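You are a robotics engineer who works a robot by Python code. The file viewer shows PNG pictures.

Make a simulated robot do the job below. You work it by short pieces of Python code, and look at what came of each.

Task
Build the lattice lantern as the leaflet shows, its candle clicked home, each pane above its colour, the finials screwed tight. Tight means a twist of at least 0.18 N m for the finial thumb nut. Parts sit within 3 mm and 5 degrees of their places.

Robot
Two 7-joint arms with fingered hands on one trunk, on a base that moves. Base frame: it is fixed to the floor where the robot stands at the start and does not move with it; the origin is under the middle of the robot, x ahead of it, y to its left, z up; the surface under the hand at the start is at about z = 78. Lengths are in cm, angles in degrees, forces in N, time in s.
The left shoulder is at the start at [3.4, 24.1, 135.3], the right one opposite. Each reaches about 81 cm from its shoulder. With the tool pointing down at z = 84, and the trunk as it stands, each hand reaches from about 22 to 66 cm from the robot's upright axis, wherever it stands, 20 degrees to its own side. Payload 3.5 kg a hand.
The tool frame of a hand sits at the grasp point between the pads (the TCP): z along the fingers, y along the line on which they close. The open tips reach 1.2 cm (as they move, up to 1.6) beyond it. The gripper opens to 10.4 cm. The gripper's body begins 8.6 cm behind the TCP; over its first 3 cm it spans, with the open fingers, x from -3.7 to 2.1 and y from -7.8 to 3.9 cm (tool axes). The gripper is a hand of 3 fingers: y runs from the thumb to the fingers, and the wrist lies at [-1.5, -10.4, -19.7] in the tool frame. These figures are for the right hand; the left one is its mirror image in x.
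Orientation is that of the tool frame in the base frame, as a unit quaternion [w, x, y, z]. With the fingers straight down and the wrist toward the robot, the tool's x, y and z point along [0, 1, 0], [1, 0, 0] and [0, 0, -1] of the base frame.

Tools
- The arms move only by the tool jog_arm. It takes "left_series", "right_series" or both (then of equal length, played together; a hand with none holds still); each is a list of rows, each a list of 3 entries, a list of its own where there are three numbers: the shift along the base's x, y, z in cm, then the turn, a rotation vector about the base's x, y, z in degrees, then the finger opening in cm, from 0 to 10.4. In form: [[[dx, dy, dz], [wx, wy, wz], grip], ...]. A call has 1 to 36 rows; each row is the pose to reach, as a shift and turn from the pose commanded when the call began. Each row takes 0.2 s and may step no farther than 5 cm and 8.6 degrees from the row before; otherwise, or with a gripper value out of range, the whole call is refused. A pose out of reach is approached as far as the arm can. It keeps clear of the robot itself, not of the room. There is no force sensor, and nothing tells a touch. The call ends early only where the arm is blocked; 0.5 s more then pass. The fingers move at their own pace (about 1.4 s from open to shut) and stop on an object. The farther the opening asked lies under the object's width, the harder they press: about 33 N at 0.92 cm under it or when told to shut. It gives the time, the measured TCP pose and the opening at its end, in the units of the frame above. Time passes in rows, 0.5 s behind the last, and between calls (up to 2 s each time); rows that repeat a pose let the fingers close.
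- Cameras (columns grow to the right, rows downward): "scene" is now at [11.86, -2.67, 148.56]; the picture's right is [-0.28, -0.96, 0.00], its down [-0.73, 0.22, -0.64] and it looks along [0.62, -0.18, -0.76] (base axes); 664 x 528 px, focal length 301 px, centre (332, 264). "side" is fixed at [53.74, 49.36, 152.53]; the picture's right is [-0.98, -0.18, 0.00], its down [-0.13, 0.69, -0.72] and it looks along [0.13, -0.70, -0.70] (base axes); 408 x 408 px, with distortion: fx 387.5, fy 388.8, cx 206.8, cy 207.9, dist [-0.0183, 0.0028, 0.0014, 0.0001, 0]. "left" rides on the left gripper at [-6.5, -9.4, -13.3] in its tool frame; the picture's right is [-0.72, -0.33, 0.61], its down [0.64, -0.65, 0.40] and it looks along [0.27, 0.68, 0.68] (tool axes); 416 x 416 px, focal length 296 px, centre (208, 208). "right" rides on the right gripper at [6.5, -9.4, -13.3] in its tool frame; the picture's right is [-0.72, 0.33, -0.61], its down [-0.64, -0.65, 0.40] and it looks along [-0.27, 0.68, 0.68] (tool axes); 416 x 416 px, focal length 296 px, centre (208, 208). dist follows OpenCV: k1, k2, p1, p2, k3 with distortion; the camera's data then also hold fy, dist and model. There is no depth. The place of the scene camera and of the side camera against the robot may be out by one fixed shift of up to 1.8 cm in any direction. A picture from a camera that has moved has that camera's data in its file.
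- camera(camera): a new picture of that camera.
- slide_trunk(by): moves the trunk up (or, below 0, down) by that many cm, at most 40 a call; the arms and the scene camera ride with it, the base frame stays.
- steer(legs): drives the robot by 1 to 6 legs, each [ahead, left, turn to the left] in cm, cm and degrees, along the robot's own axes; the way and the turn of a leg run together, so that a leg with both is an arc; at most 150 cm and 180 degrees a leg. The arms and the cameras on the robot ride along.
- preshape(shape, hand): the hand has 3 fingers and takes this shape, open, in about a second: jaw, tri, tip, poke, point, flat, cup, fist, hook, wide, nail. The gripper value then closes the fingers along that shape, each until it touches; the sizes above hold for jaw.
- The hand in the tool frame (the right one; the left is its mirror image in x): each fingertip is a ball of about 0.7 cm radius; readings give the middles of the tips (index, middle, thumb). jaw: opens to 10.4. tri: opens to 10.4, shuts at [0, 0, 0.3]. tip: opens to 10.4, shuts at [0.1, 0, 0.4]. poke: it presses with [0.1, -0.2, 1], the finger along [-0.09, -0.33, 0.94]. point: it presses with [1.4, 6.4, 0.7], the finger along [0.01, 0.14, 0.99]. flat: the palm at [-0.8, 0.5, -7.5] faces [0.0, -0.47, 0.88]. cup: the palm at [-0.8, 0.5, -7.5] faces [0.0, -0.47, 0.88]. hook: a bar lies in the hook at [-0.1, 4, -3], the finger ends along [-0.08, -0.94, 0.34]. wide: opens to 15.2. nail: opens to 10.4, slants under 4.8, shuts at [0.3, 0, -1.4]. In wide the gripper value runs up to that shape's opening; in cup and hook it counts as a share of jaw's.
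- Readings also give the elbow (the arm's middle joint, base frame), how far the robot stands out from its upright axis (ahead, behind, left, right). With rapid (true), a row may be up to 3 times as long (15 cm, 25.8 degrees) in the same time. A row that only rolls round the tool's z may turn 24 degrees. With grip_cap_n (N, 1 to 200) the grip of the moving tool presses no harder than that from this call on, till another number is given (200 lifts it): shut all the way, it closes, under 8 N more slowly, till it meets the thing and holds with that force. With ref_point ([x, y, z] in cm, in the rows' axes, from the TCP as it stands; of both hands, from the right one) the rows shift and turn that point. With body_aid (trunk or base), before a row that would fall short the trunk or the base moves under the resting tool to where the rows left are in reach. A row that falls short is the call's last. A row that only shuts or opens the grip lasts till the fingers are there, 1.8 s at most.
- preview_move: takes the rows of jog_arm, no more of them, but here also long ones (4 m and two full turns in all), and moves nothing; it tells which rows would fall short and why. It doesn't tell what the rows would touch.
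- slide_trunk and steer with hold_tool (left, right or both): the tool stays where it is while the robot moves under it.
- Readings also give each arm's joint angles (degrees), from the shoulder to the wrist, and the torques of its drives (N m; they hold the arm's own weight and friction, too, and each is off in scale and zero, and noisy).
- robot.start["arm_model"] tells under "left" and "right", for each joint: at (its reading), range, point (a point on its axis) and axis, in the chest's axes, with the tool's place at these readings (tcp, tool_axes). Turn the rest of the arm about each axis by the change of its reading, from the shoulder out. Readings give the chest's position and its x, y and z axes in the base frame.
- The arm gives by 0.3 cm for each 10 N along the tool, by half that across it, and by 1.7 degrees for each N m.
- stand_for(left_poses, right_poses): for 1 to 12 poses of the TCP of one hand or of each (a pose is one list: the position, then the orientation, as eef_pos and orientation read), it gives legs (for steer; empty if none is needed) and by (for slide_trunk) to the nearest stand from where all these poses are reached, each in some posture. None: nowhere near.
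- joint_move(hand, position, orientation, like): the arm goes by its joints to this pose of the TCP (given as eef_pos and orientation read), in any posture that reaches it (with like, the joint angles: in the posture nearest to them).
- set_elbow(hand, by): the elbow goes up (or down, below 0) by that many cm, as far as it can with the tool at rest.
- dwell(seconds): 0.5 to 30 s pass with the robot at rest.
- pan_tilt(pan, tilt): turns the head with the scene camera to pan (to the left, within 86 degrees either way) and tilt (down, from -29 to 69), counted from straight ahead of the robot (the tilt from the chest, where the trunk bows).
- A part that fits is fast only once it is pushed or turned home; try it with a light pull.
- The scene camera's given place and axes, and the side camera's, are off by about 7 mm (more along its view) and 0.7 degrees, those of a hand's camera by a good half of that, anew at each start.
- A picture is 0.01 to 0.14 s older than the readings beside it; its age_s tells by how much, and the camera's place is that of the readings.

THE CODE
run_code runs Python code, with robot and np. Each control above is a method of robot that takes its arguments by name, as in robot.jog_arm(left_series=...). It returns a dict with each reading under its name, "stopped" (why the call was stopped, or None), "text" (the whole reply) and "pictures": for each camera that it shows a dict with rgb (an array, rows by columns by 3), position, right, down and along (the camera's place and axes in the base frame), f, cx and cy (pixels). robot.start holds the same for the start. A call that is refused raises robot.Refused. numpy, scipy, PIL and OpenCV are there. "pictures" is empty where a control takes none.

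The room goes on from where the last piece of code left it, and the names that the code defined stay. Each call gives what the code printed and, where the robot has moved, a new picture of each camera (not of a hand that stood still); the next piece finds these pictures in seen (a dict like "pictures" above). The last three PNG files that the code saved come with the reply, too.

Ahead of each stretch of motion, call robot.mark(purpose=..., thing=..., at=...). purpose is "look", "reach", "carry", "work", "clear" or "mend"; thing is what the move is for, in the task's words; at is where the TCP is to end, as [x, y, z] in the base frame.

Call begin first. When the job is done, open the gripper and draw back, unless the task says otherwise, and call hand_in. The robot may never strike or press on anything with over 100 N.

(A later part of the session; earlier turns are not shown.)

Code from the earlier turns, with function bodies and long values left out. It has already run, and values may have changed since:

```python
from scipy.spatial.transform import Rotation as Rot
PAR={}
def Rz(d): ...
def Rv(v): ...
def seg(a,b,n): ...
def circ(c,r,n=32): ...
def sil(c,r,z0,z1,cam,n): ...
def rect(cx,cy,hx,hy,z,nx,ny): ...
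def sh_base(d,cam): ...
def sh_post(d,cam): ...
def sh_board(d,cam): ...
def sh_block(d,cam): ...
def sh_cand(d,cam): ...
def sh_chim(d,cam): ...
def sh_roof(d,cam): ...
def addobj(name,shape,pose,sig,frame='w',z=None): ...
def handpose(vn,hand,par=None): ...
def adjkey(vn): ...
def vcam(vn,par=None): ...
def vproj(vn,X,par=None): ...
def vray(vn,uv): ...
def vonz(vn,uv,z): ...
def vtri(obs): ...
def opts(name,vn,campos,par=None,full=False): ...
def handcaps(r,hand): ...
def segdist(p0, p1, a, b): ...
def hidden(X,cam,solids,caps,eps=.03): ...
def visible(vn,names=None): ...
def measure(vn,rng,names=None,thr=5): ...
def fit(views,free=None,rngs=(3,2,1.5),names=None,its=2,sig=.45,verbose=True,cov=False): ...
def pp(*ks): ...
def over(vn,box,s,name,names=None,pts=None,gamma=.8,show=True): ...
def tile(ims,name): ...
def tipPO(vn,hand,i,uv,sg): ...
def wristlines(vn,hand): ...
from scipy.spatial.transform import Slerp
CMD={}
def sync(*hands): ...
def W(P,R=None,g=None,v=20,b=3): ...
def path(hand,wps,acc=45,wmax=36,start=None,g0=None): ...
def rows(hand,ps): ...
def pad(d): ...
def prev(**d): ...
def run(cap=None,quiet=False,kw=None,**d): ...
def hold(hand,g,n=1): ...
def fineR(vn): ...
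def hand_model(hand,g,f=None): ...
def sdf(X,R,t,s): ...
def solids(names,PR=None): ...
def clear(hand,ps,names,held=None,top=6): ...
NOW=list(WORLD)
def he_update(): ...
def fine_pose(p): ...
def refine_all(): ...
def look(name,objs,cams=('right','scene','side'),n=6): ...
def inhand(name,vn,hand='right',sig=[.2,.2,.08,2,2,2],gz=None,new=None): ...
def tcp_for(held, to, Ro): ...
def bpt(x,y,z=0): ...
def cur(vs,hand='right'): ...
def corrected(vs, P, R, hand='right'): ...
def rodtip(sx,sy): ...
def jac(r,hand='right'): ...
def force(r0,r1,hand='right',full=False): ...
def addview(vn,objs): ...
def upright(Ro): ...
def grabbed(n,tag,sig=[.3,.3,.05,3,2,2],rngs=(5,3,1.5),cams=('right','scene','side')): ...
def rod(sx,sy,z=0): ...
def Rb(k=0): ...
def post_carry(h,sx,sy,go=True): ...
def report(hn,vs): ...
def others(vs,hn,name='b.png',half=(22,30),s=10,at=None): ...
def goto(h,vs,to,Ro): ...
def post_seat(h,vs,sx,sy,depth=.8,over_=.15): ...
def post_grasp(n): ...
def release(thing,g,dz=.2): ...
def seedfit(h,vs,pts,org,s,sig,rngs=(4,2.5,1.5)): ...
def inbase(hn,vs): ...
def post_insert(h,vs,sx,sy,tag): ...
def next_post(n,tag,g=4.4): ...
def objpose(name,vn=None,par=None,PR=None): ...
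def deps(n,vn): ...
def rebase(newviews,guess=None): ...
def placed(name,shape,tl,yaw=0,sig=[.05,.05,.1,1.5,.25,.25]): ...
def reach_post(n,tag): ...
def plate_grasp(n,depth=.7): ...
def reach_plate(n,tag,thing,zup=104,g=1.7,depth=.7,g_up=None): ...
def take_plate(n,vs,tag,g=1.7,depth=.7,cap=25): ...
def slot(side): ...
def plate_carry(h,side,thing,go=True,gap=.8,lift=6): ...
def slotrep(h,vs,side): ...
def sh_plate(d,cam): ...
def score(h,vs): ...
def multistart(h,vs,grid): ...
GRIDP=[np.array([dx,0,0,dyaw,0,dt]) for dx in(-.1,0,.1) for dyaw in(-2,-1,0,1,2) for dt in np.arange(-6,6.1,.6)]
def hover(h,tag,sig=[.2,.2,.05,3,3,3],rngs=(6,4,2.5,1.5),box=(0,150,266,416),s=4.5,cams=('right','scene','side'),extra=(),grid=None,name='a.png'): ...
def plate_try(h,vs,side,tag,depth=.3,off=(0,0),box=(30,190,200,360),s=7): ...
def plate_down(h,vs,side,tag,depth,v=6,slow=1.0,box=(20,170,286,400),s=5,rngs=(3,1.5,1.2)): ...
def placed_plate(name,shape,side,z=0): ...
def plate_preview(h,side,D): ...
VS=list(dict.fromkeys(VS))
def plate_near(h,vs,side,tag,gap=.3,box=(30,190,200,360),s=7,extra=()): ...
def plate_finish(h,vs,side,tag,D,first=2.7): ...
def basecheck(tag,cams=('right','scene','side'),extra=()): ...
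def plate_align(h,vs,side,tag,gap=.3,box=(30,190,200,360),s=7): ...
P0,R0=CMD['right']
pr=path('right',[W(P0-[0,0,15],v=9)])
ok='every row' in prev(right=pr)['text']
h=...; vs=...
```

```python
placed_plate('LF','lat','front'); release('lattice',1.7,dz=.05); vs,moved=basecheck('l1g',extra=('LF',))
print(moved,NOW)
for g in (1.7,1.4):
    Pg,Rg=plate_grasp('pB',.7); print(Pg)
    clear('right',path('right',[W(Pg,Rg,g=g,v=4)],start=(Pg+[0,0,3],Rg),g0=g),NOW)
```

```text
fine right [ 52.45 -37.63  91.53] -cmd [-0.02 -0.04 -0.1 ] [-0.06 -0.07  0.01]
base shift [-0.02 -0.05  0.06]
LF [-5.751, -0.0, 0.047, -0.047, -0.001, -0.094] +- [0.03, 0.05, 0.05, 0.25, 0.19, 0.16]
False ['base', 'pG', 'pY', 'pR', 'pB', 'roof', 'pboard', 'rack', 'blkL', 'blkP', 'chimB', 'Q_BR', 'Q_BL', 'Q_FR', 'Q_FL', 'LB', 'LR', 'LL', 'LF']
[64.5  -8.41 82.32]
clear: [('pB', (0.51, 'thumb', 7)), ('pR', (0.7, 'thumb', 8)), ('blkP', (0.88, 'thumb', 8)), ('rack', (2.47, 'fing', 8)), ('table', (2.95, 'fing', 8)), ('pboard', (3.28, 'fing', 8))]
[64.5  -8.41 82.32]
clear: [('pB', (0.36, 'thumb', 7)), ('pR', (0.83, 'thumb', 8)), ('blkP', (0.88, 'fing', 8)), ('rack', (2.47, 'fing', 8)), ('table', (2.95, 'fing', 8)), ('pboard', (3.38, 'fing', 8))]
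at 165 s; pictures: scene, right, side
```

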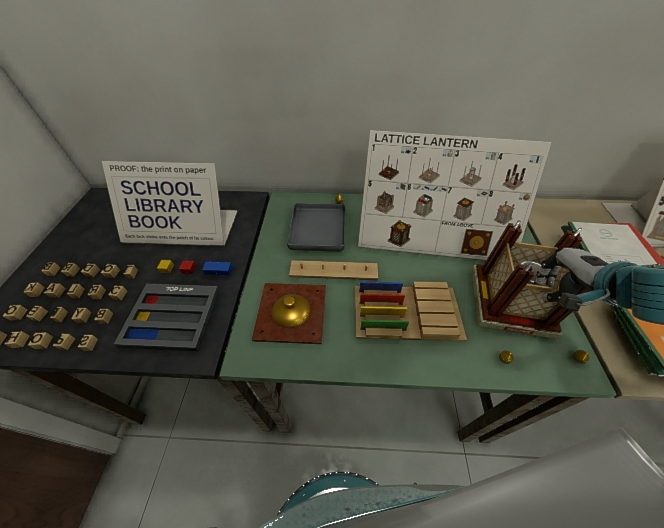

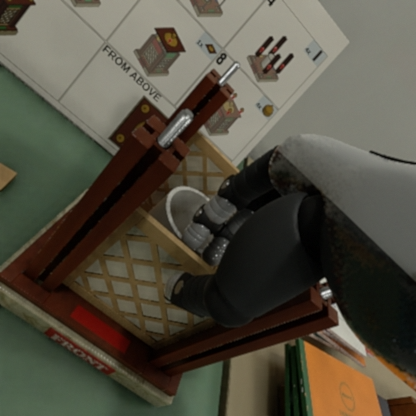

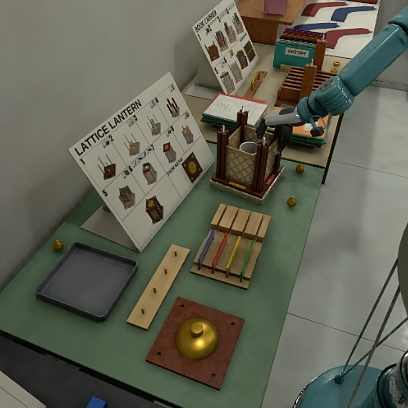

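```python
def reach_pane(n,tag,zup=102.5,g=1.7,depth=.7,zmid=95,go=True):
    Pg,Rg=plate_grasp(n,depth); P0,R0=CMD['right']
    d=Pg-P0; m=P0+d*.55
    p2=path('right',[W([P0[0],P0[1],zup],b=2.5,v=16),W([m[0],m[1],zup-1],b=6,v=24,R=Rot.from_matrix([R0,Rg]).mean().as_matrix()),W([Pg[0],Pg[1],90],Rg,g=g,b=3.5,v=22),W(Pg+[0,0,2.2],Rg,g=g,v=14,b=1)],wmax=40)
    clear('right',p2,NOW)
    if 'every row' not in prev(right=p2)['text'] or not go: return None
    robot.mark(purpose='reach',thing='pane',at=Pg.round(1).tolist())
    r=run(right=p2)
    vs=look(tag+'0',NOW); fit(vs,free=lambda k:k.startswith('adj') or k==n,rngs=(4,2.5,1.5)); pp(n); print('true-cmd',cur(vs)[0]-CMD['right'][0]); VS.append(vs[0])
    over(vs[0],(0,100,316,416),3,'a.png')
    return vs
reach_pane('pB','b1a',go=False)
```

```text
clear: [('LF', (0.24, 'thumb', 1)), ('pB', (1.25, 'thumb', 14)), ('pR', (1.45, 'thumb', 14)), ('chimB', (2.01, 'fing', 1)), ('base', (2.76, 'thumb', 5)), ('Q_FR', (2.86, 'fing', 1))]
14 rows: every row is in reach
right fingertips at the last pose, as now bent (base frame): [[66.1, -8.2, 84.1], [65.8, -9.9, 84.1], [62.7, -8.1, 84.3]]
at 165 s; pictures: scene, side
```

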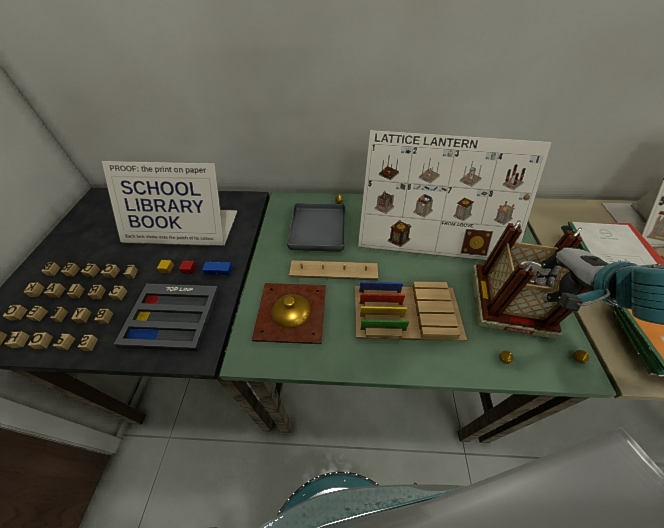

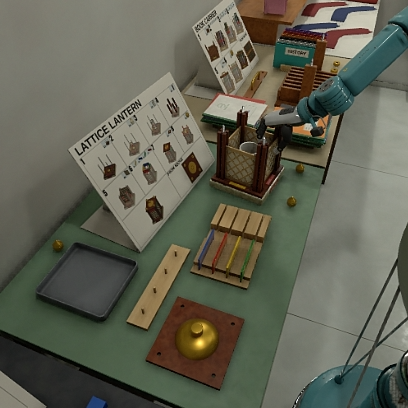

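```python
vs=reach_pane('pB','b1a')
```

```text
clear: [('LF', (0.24, 'thumb', 1)), ('pB', (1.25, 'thumb', 14)), ('pR', (1.45, 'thumb', 14)), ('chimB', (2.01, 'fing', 1)), ('base', (2.76, 'thumb', 5)), ('Q_FR', (2.86, 'fing', 1))]
14 rows: every row is in reach
right fingertips at the last pose, as now bent (base frame): [[66.1, -8.2, 84.1], [65.8, -9.9, 84.1], [62.7, -8.1, 84.3]]
t=167.9 stopped=None 
 right P=[64.4  -8.39 84.3 ] yaw=-9.66 zaxis=[0.004, -0.002, -1.0] w=1.96 tips=[[0.65, 1.59, 0.39], [-1.12, 1.62, 0.44], [0.02, -1.63, 0.23]]
  q=[59.8, 44.7, -88.1, 98.9, 21.8, -67.7, 90.2] tau=[10.83, 3.28, 5.5, 2.71, -0.62, 0.16, -0.16] elbow=[40.98, -31.01, 113.67]
 robot=[11.0, 8.26, 8.3] chest=[13.81, 8.84, 127.31]
  err right [-0.1   0.02 -0.22] [-0.1  -0.24  0.05]
fine right [64.41 -8.45 84.31] -cmd [-0.1  -0.05 -0.21] [-0.08 -0.18  0.05]
{'b1a0_right': (181, 0.24), 'b1a0_scene': (503, 0.14), 'b1a0_side': (673, 0.14)}
pB [64.466, -8.509, 0.0, -9.685, 0.0, -0.299] +- [0.03, 0.02, 0.0, 0.3, 0.0, 0.57]
true-cmd [-0.14 -0.02 -0.18]
at 168 s; pictures: scene, right, side, a.png
```

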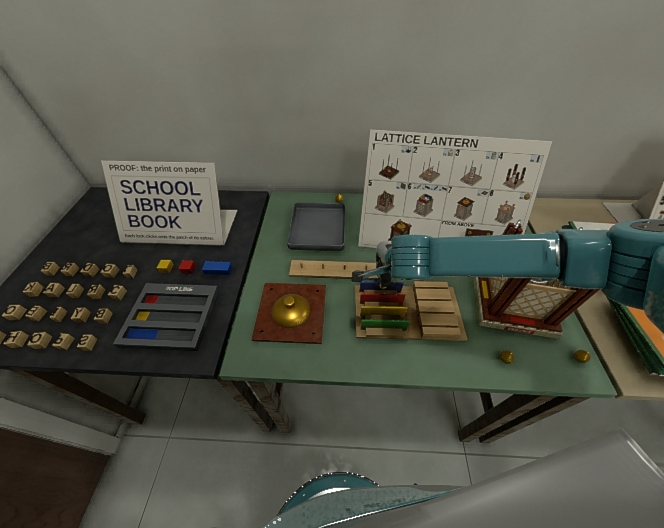

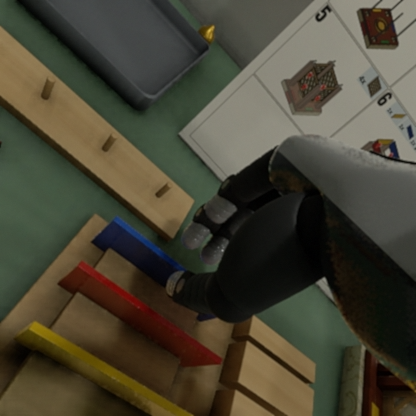

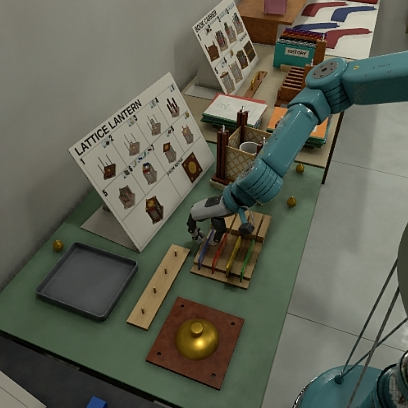

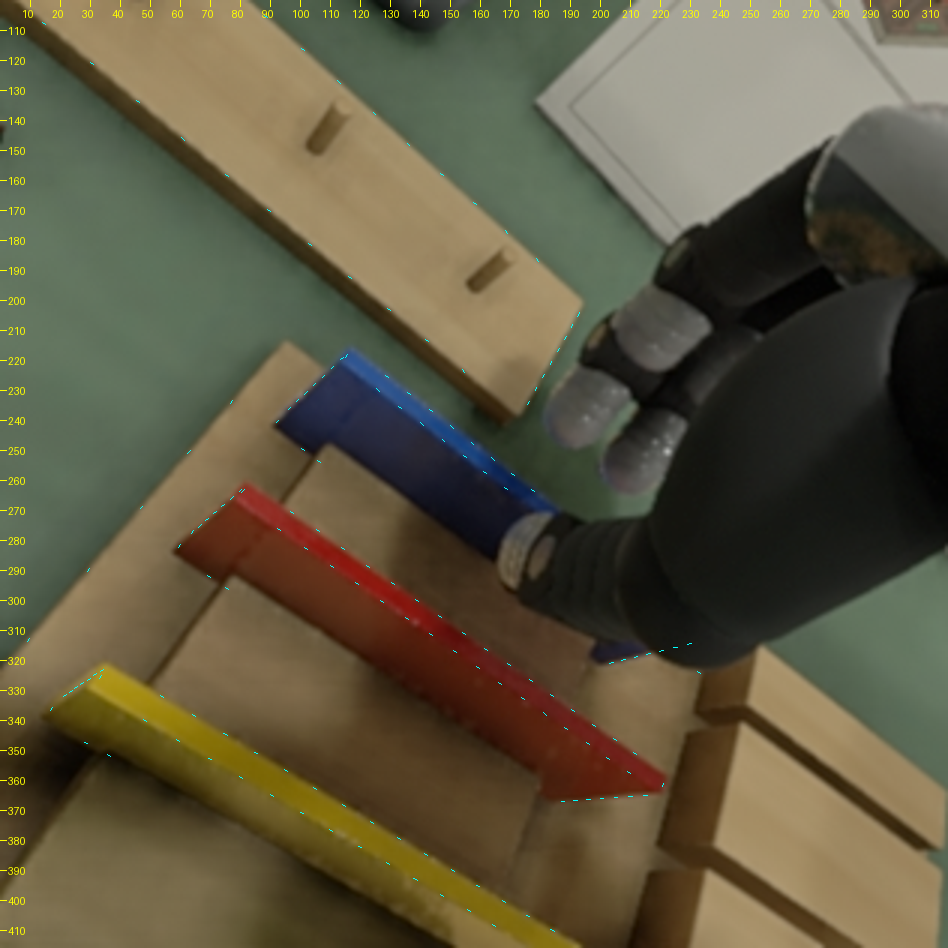

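```python
h,vs=take_plate('pB',vs,'b1a',depth=.8); PAR[h][3:6]=[1,0,3.5]
print(plate_preview(h,'back',4.18))
plate_carry(h,'back','pane',gap=2.4,go=False,lift=4)
```

```text
t=170.4 stopped=None 
 right P=[64.53 -8.48 82.23] yaw=-9.66 zaxis=[0.002, 0.007, -1.0] w=0.02 tips=[[0.52, 0.52, 0.26], [-1.17, 0.5, 0.33], [-0.01, -0.86, 0.18]]
  q=[57.8, 43.3, -88.1, 95.1, 20.0, -64.5, 90.7] tau=[10.65, 2.56, 5.04, 2.58, -0.63, 0.07, -0.17] elbow=[40.53, -30.77, 113.19]
 robot=[11.0, 8.26, 8.3] chest=[13.82, 8.84, 127.31]
  err right [-0.12 -0.11 -0.17] [ 0.28 -0.26  0.04]
fine right [64.74 -8.51 82.38] -cmd [ 0.09 -0.14 -0.03] [ 0.17 -0.36  0.03]
{'b1a_right': (162, 0.23), 'b1a_scene': (464, 0.15), 'b1a_side': (664, 0.16)}
pBh [-0.097, -0.091, -0.273, -0.804, 0.222, 0.416] +- [0.03, 0.02, 0.04, 0.31, 0.6, 0.65]
adj_right_170.40 [-0.132, -0.004, -0.099, -0.012, 0.062, -0.058] +- [0.01, 0.01, 0.02, 0.06, 0.07, 0.06]
true-cmd [-0.04 -0.14 -0.13]
20 rows: every row is in reach
right fingertips at the last pose, as now bent (base frame): [[63.8, -41.0, 95.3], [63.3, -42.6, 95.2], [62.5, -41.0, 95.3]]
True
clear: [('blkP*', (-0.74, 'held', 1)), ('base*', (0.62, 'held', 18)), ('rack*', (0.7, 'held', 1)), ('table*', (1.19, 'held', 1)), ('blkP', (1.5, 'fing', 1)), ('pR', (1.72, 'thumb', 1))]
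18 rows: every row is in reach
right fingertips at the last pose, as now bent (base frame): [[63.8, -41.0, 101.9], [63.3, -42.6, 101.8], [62.5, -41.0, 101.9]]
at 170 s; pictures: scene, right, side, a.png
```

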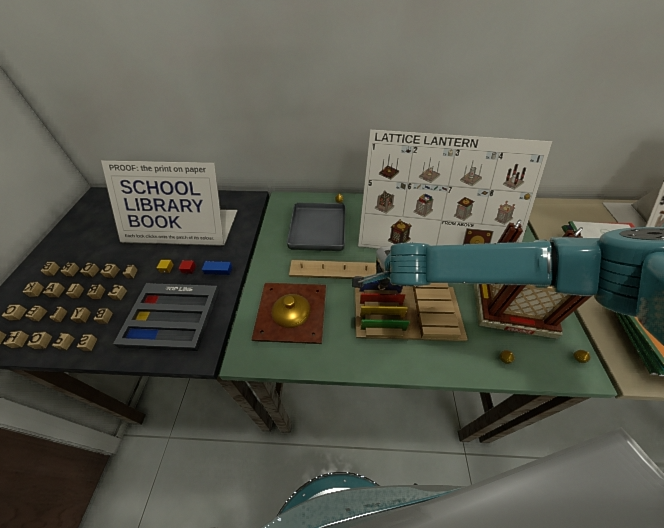

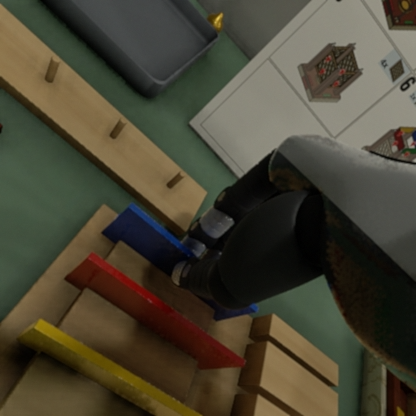

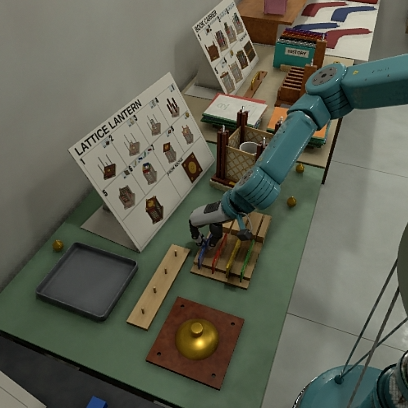

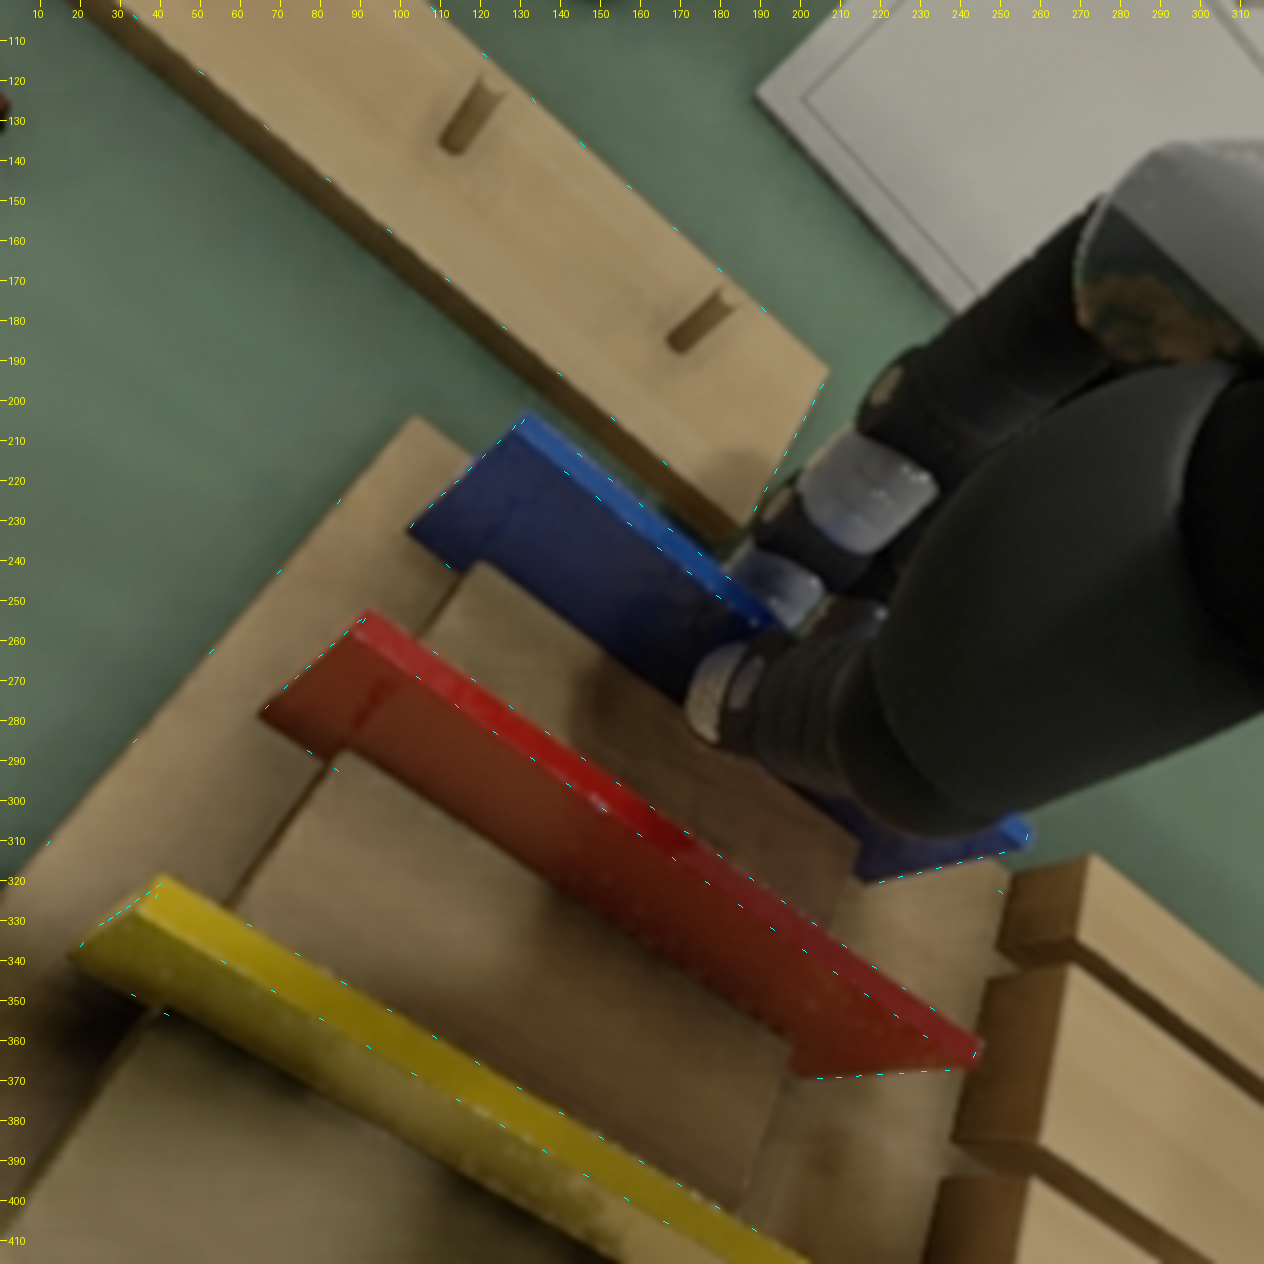

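```python
def pane_carry(h,side,gap=2.4,go=True,frac=.35):
    c,Rs=slot(side); Pt,Rt=tcp_for(h,c+[0,0,gap],Rs); P0,R0=CMD['right']; up=Pt[2]+4.2-gap
    m=P0+(Pt-P0)*frac
    wps=[W(P0+[0,0,4],v=8,b=1.2),W([m[0],m[1],up],b=5,v=22,R=Slerp([0,1],Rot.from_matrix([R0,Rt]))(.5).as_matrix()),W([Pt[0],Pt[1],up],Rt,b=1.2,v=20)]
    pr=path('right',wps+[W(Pt,v=6)],wmax=40)
    clear('right',pr,NOW,held=h)
    ok='every row' in prev(right=path('right',wps+[W(Pt-[0,0,gap+4.2],v=10)],wmax=40))['text']
    if not (go and ok): return None
    robot.mark(purpose='carry',thing='pane',at=(Pt-[0,0,gap+4.2]).round(1).tolist())
    return run(right=pr)
r=pane_carry(h,'back')
h,vs=hover(h,'b1b',sig=[.2,.2,.05,3,1.5,4],rngs=(3,2,1.5,1.2),box=(60,170,290,370),s=6,grid=GRIDP)
slotrep(h,vs,'back'); others(vs,h,half=(38,45),s=9)
```

```text
clear: [('blkP*', (-0.74, 'held', 1)), ('base*', (0.62, 'held', 15)), ('rack*', (0.71, 'held', 1)), ('table*', (1.19, 'held', 1)), ('blkP', (1.51, 'fing', 1)), ('pR', (1.72, 'thumb', 1))]
18 rows: every row is in reach
right fingertips at the last pose, as now bent (base frame): [[63.8, -41.0, 95.3], [63.3, -42.6, 95.2], [62.5, -41.0, 95.3]]
t=173.9 stopped=None 
 right P=[ 63.22 -41.21 101.95] yaw=-20.78 zaxis=[0.058, -0.018, -0.998] w=0.01 tips=[[0.52, 0.52, 0.26], [-1.3, 0.32, 0.44], [-0.01, -0.86, 0.18]]
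  q=[68.0, 92.4, -76.2, 102.4, 55.4, -48.8, 55.0] tau=[5.32, 5.49, 6.08, 0.98, -0.54, 0.43, -0.14] elbow=[25.23, -44.8, 126.97]
 robot=[11.0, 8.26, 8.3] chest=[13.86, 8.67, 127.47]
  err right [-0.05  0.01 -0.23] [ 0.16 -0.06  0.12]
fine right [ 63.3  -41.35 101.99] -cmd [ 0.02 -0.13 -0.19] [ 0.06 -0.04  0.17]
{'b1b_right': (328, 0.29), 'b1b_scene': (1106, 0.16), 'b1b_side': (1067, 0.17)}
b1b_h [-0.153, -0.095, -0.221, -8.162, -0.562, 3.679] +- [0.04, 0.02, 0.04, 0.37, 0.45, 0.85]
adj_right_173.90 [-0.056, 0.077, 0.025, -0.049, -0.017, 0.044] +- [0.02, 0.02, 0.03, 0.07, 0.07, 0.07]
true-cmd [-0.03 -0.05 -0.16] [ 0.01 -0.05  0.21]
in base: pos [5.708, -0.034, 17.436] yaw -9.33 lean [ 0.17 -0.06]
corners (normal, along, up): [[0.707, -0.124, 2.29], [-0.871, -0.001, 2.285]] lean [ 0.17 -0.06]
at 174 s; pictures: scene, right, side, a.png, b.png
```

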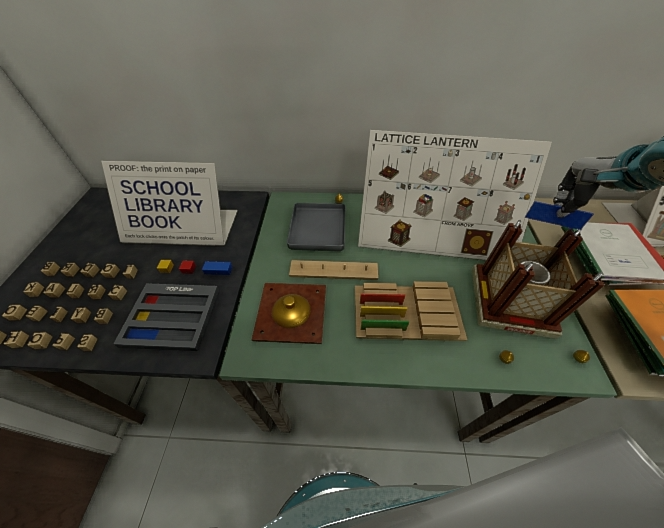

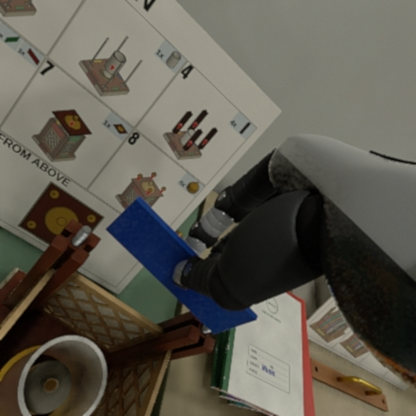

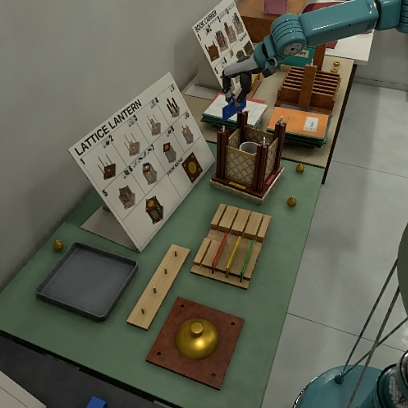

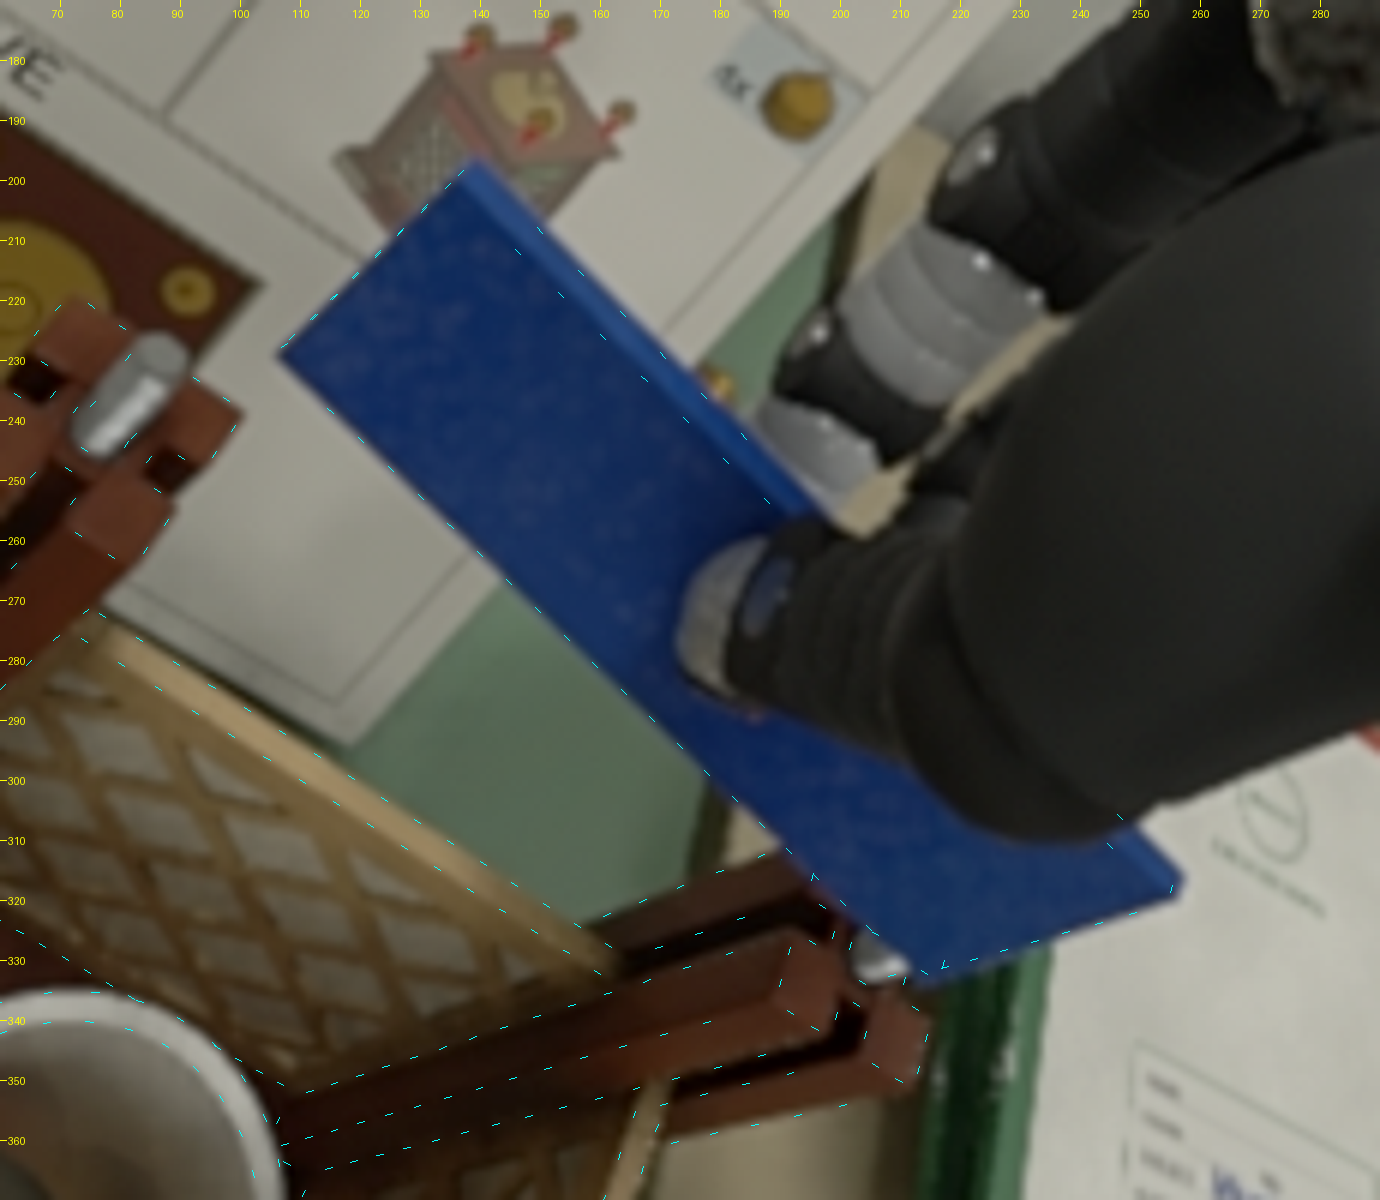

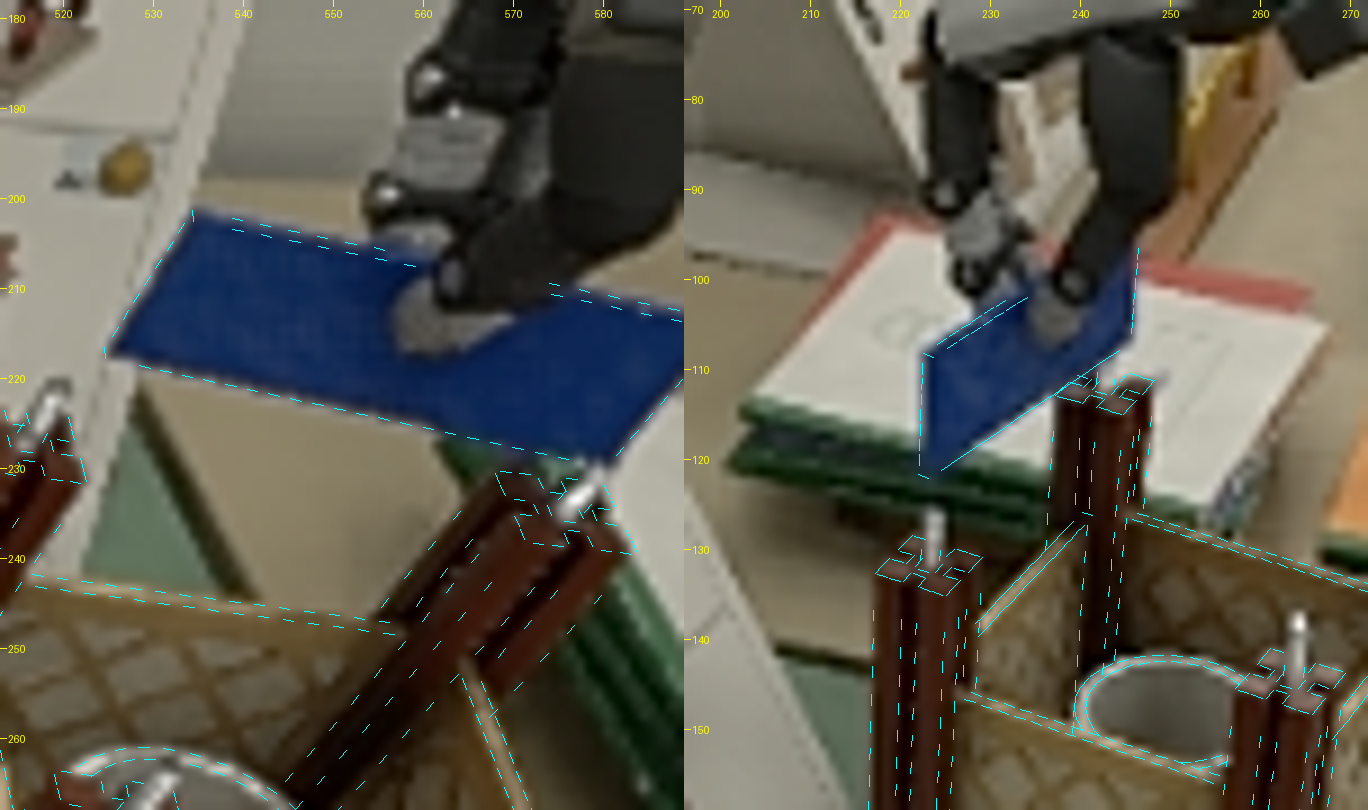

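```python
BOXP=dict(box=(60,170,290,370),s=6)
h,vs,cs=plate_align(h,vs,'back','b1c',**BOXP)
```

```text
t=175.8 stopped=None 
 right P=[ 63.35 -41.28 100.01] yaw=-12.02 zaxis=[0.067, -0.013, -0.998] w=0.01 tips=[[0.78, 0.43, 0.36], [-0.99, 0.43, 0.38], [-0.01, -0.86, 0.18]]
  q=[65.6, 92.6, -77.6, 99.4, 60.2, -39.3, 44.0] tau=[5.29, 6.13, 6.3, 0.59, -0.46, 0.63, -0.1] elbow=[25.06, -44.37, 127.02]
 robot=[11.0, 8.26, 8.3] chest=[13.86, 8.68, 127.47]
  err right [-0.01 -0.13 -0.18] [ 0.03 -0.24 -0.08]
fine right [ 63.29 -41.2  100.18] -cmd [-0.07 -0.05 -0.01] [ 0.   -0.3  -0.07]
{'b1c_right': (342, 0.3), 'b1c_scene': (1095, 0.16), 'b1c_side': (1058, 0.18)}
b1c_h [-0.115, 0.002, -0.206, -4.172, -0.303, 5.712] +- [0.03, 0.02, 0.03, 0.33, 0.49, 0.38]
adj_right_175.80 [0.035, 0.002, -0.045, 0.003, -0.004, 0.018] +- [0.02, 0.01, 0.02, 0.07, 0.07, 0.07]
true-cmd [-0.03 -0.05 -0.06] [ 0.01 -0.3  -0.05]
in base: pos [5.716, 0.134, 15.572] yaw 3.36 lean [1.76 0.04]
corners (normal, along, up): [[-0.406, 0.095, 0.428], [0.255, 0.116, 0.418]] lean [1.76 0.05]
at 176 s; pictures: scene, right, side, a.png, b.png
```

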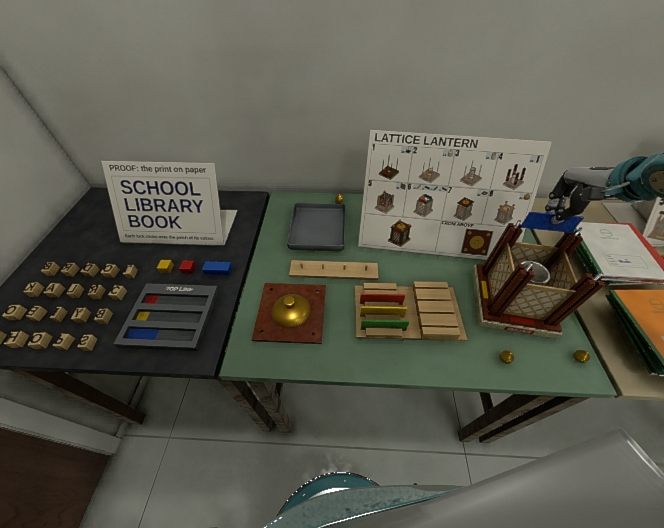

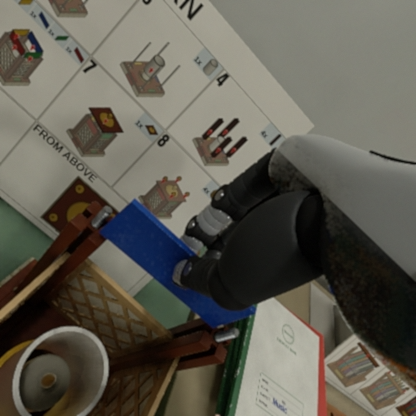

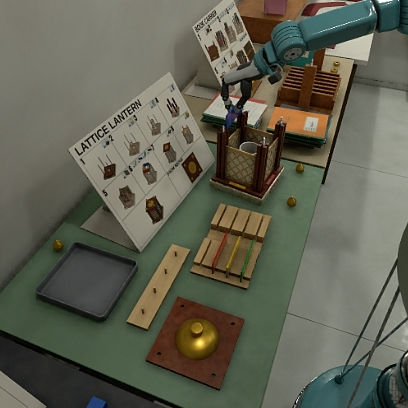

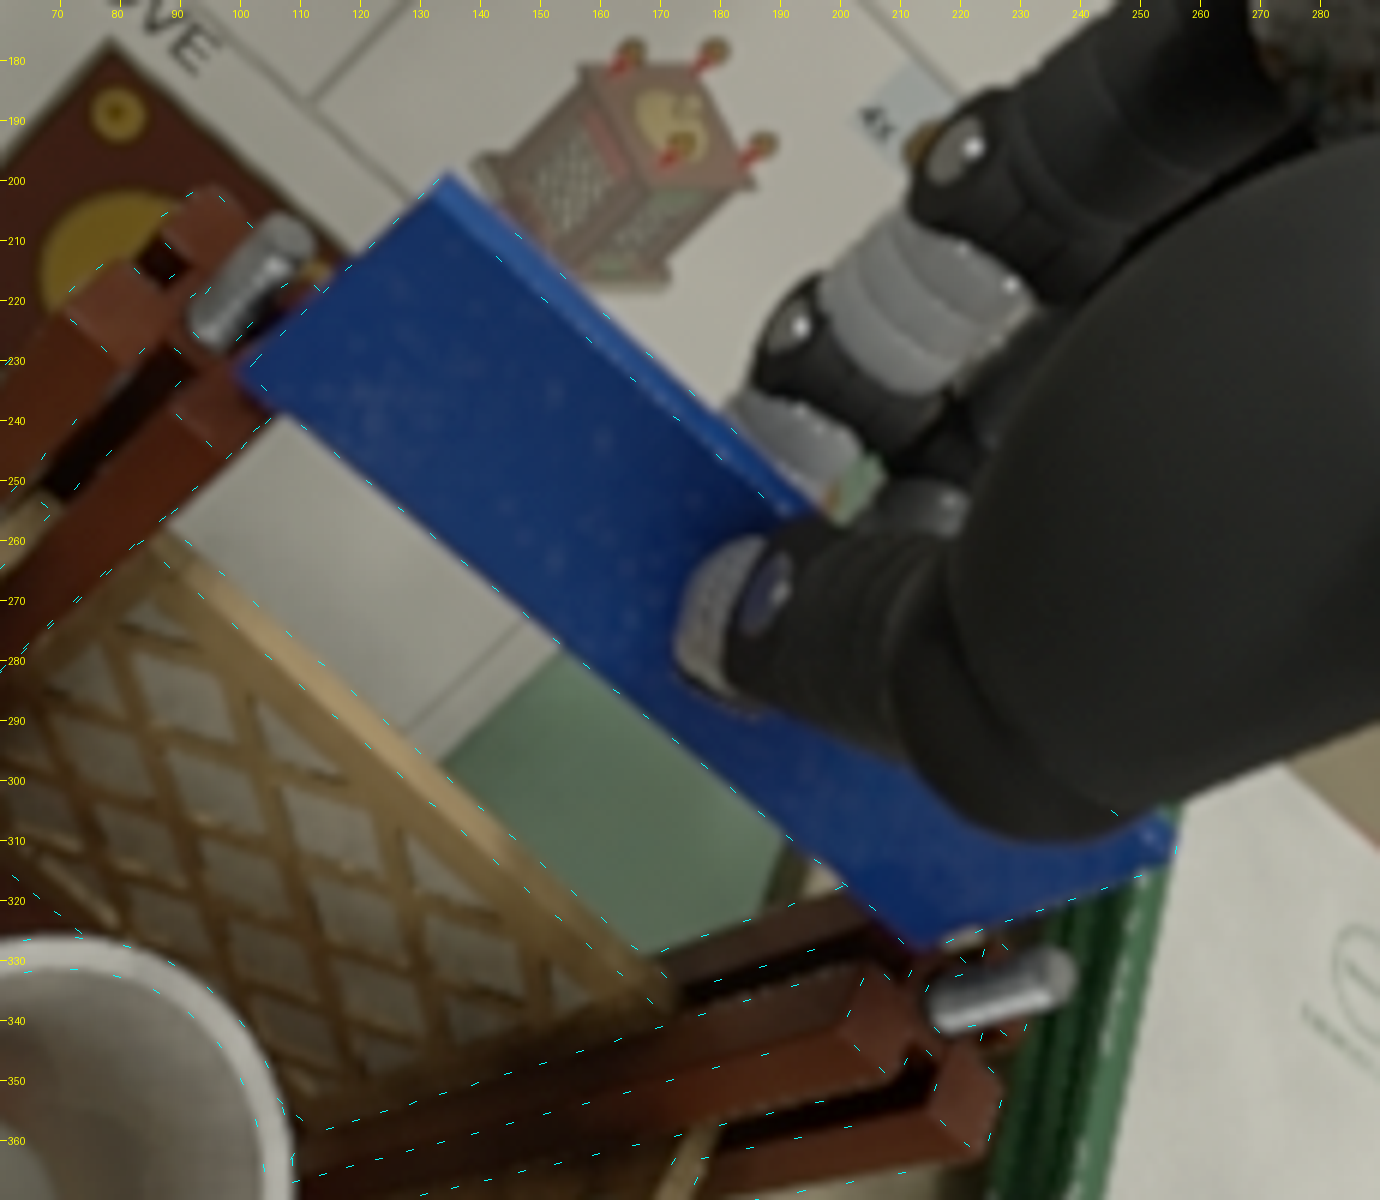

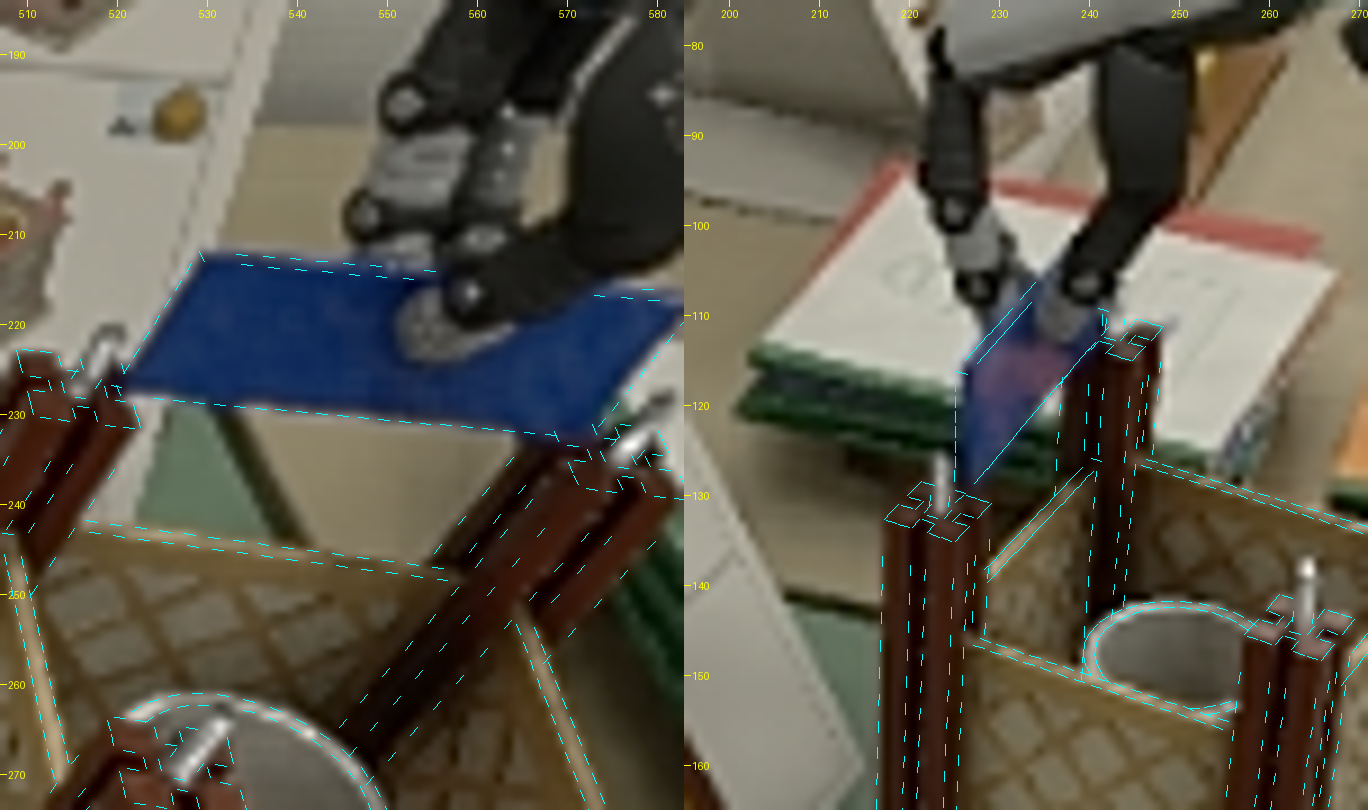

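```python
h,vs,cs=plate_align(h,vs,'back','b1c2',gap=.25,**BOXP)
```

```text
t=176.8 stopped=None 
 right P=[ 63.36 -41.4  100.04] yaw=-15.53 zaxis=[0.094, -0.031, -0.995] w=0.01 tips=[[0.78, 0.43, 0.36], [-0.99, 0.43, 0.38], [-0.01, -0.86, 0.18]]
  q=[65.1, 92.9, -78.2, 101.6, 52.8, -40.2, 53.4] tau=[5.29, 6.83, 6.22, 1.26, -0.46, 0.38, -0.16] elbow=[24.84, -44.39, 127.21]
 robot=[11.0, 8.26, 8.3] chest=[13.87, 8.68, 127.47]
  err right [ 0.07 -0.15  0.02] [-0.17 -0.22  0.12]
fine right [ 63.28 -41.34  99.95] -cmd [-0.   -0.09 -0.07] [-0.19 -0.19  0.09]
{'b1c2_right': (304, 0.33), 'b1c2_scene': (1094, 0.17), 'b1c2_side': (1056, 0.18)}
b1c2_h [-0.104, 0.026, -0.203, -2.111, 0.389, 6.296] +- [0.03, 0.02, 0.03, 0.31, 0.47, 0.37]
adj_right_176.80 [0.006, 0.06, 0.03, -0.027, 0.039, 0.117] +- [0.02, 0.02, 0.02, 0.07, 0.07, 0.07]
true-cmd [ 0.   -0.03 -0.04] [-0.22 -0.15  0.2 ]
in base: pos [5.786, 0.091, 15.421] yaw 1.96 lean [ 0.67 -0.22]
corners (normal, along, up): [[-0.211, 0.058, 0.293], [0.201, 0.067, 0.25]] lean [ 0.67 -0.21]
at 177 s; pictures: scene, right, side, a.png, b.png
```

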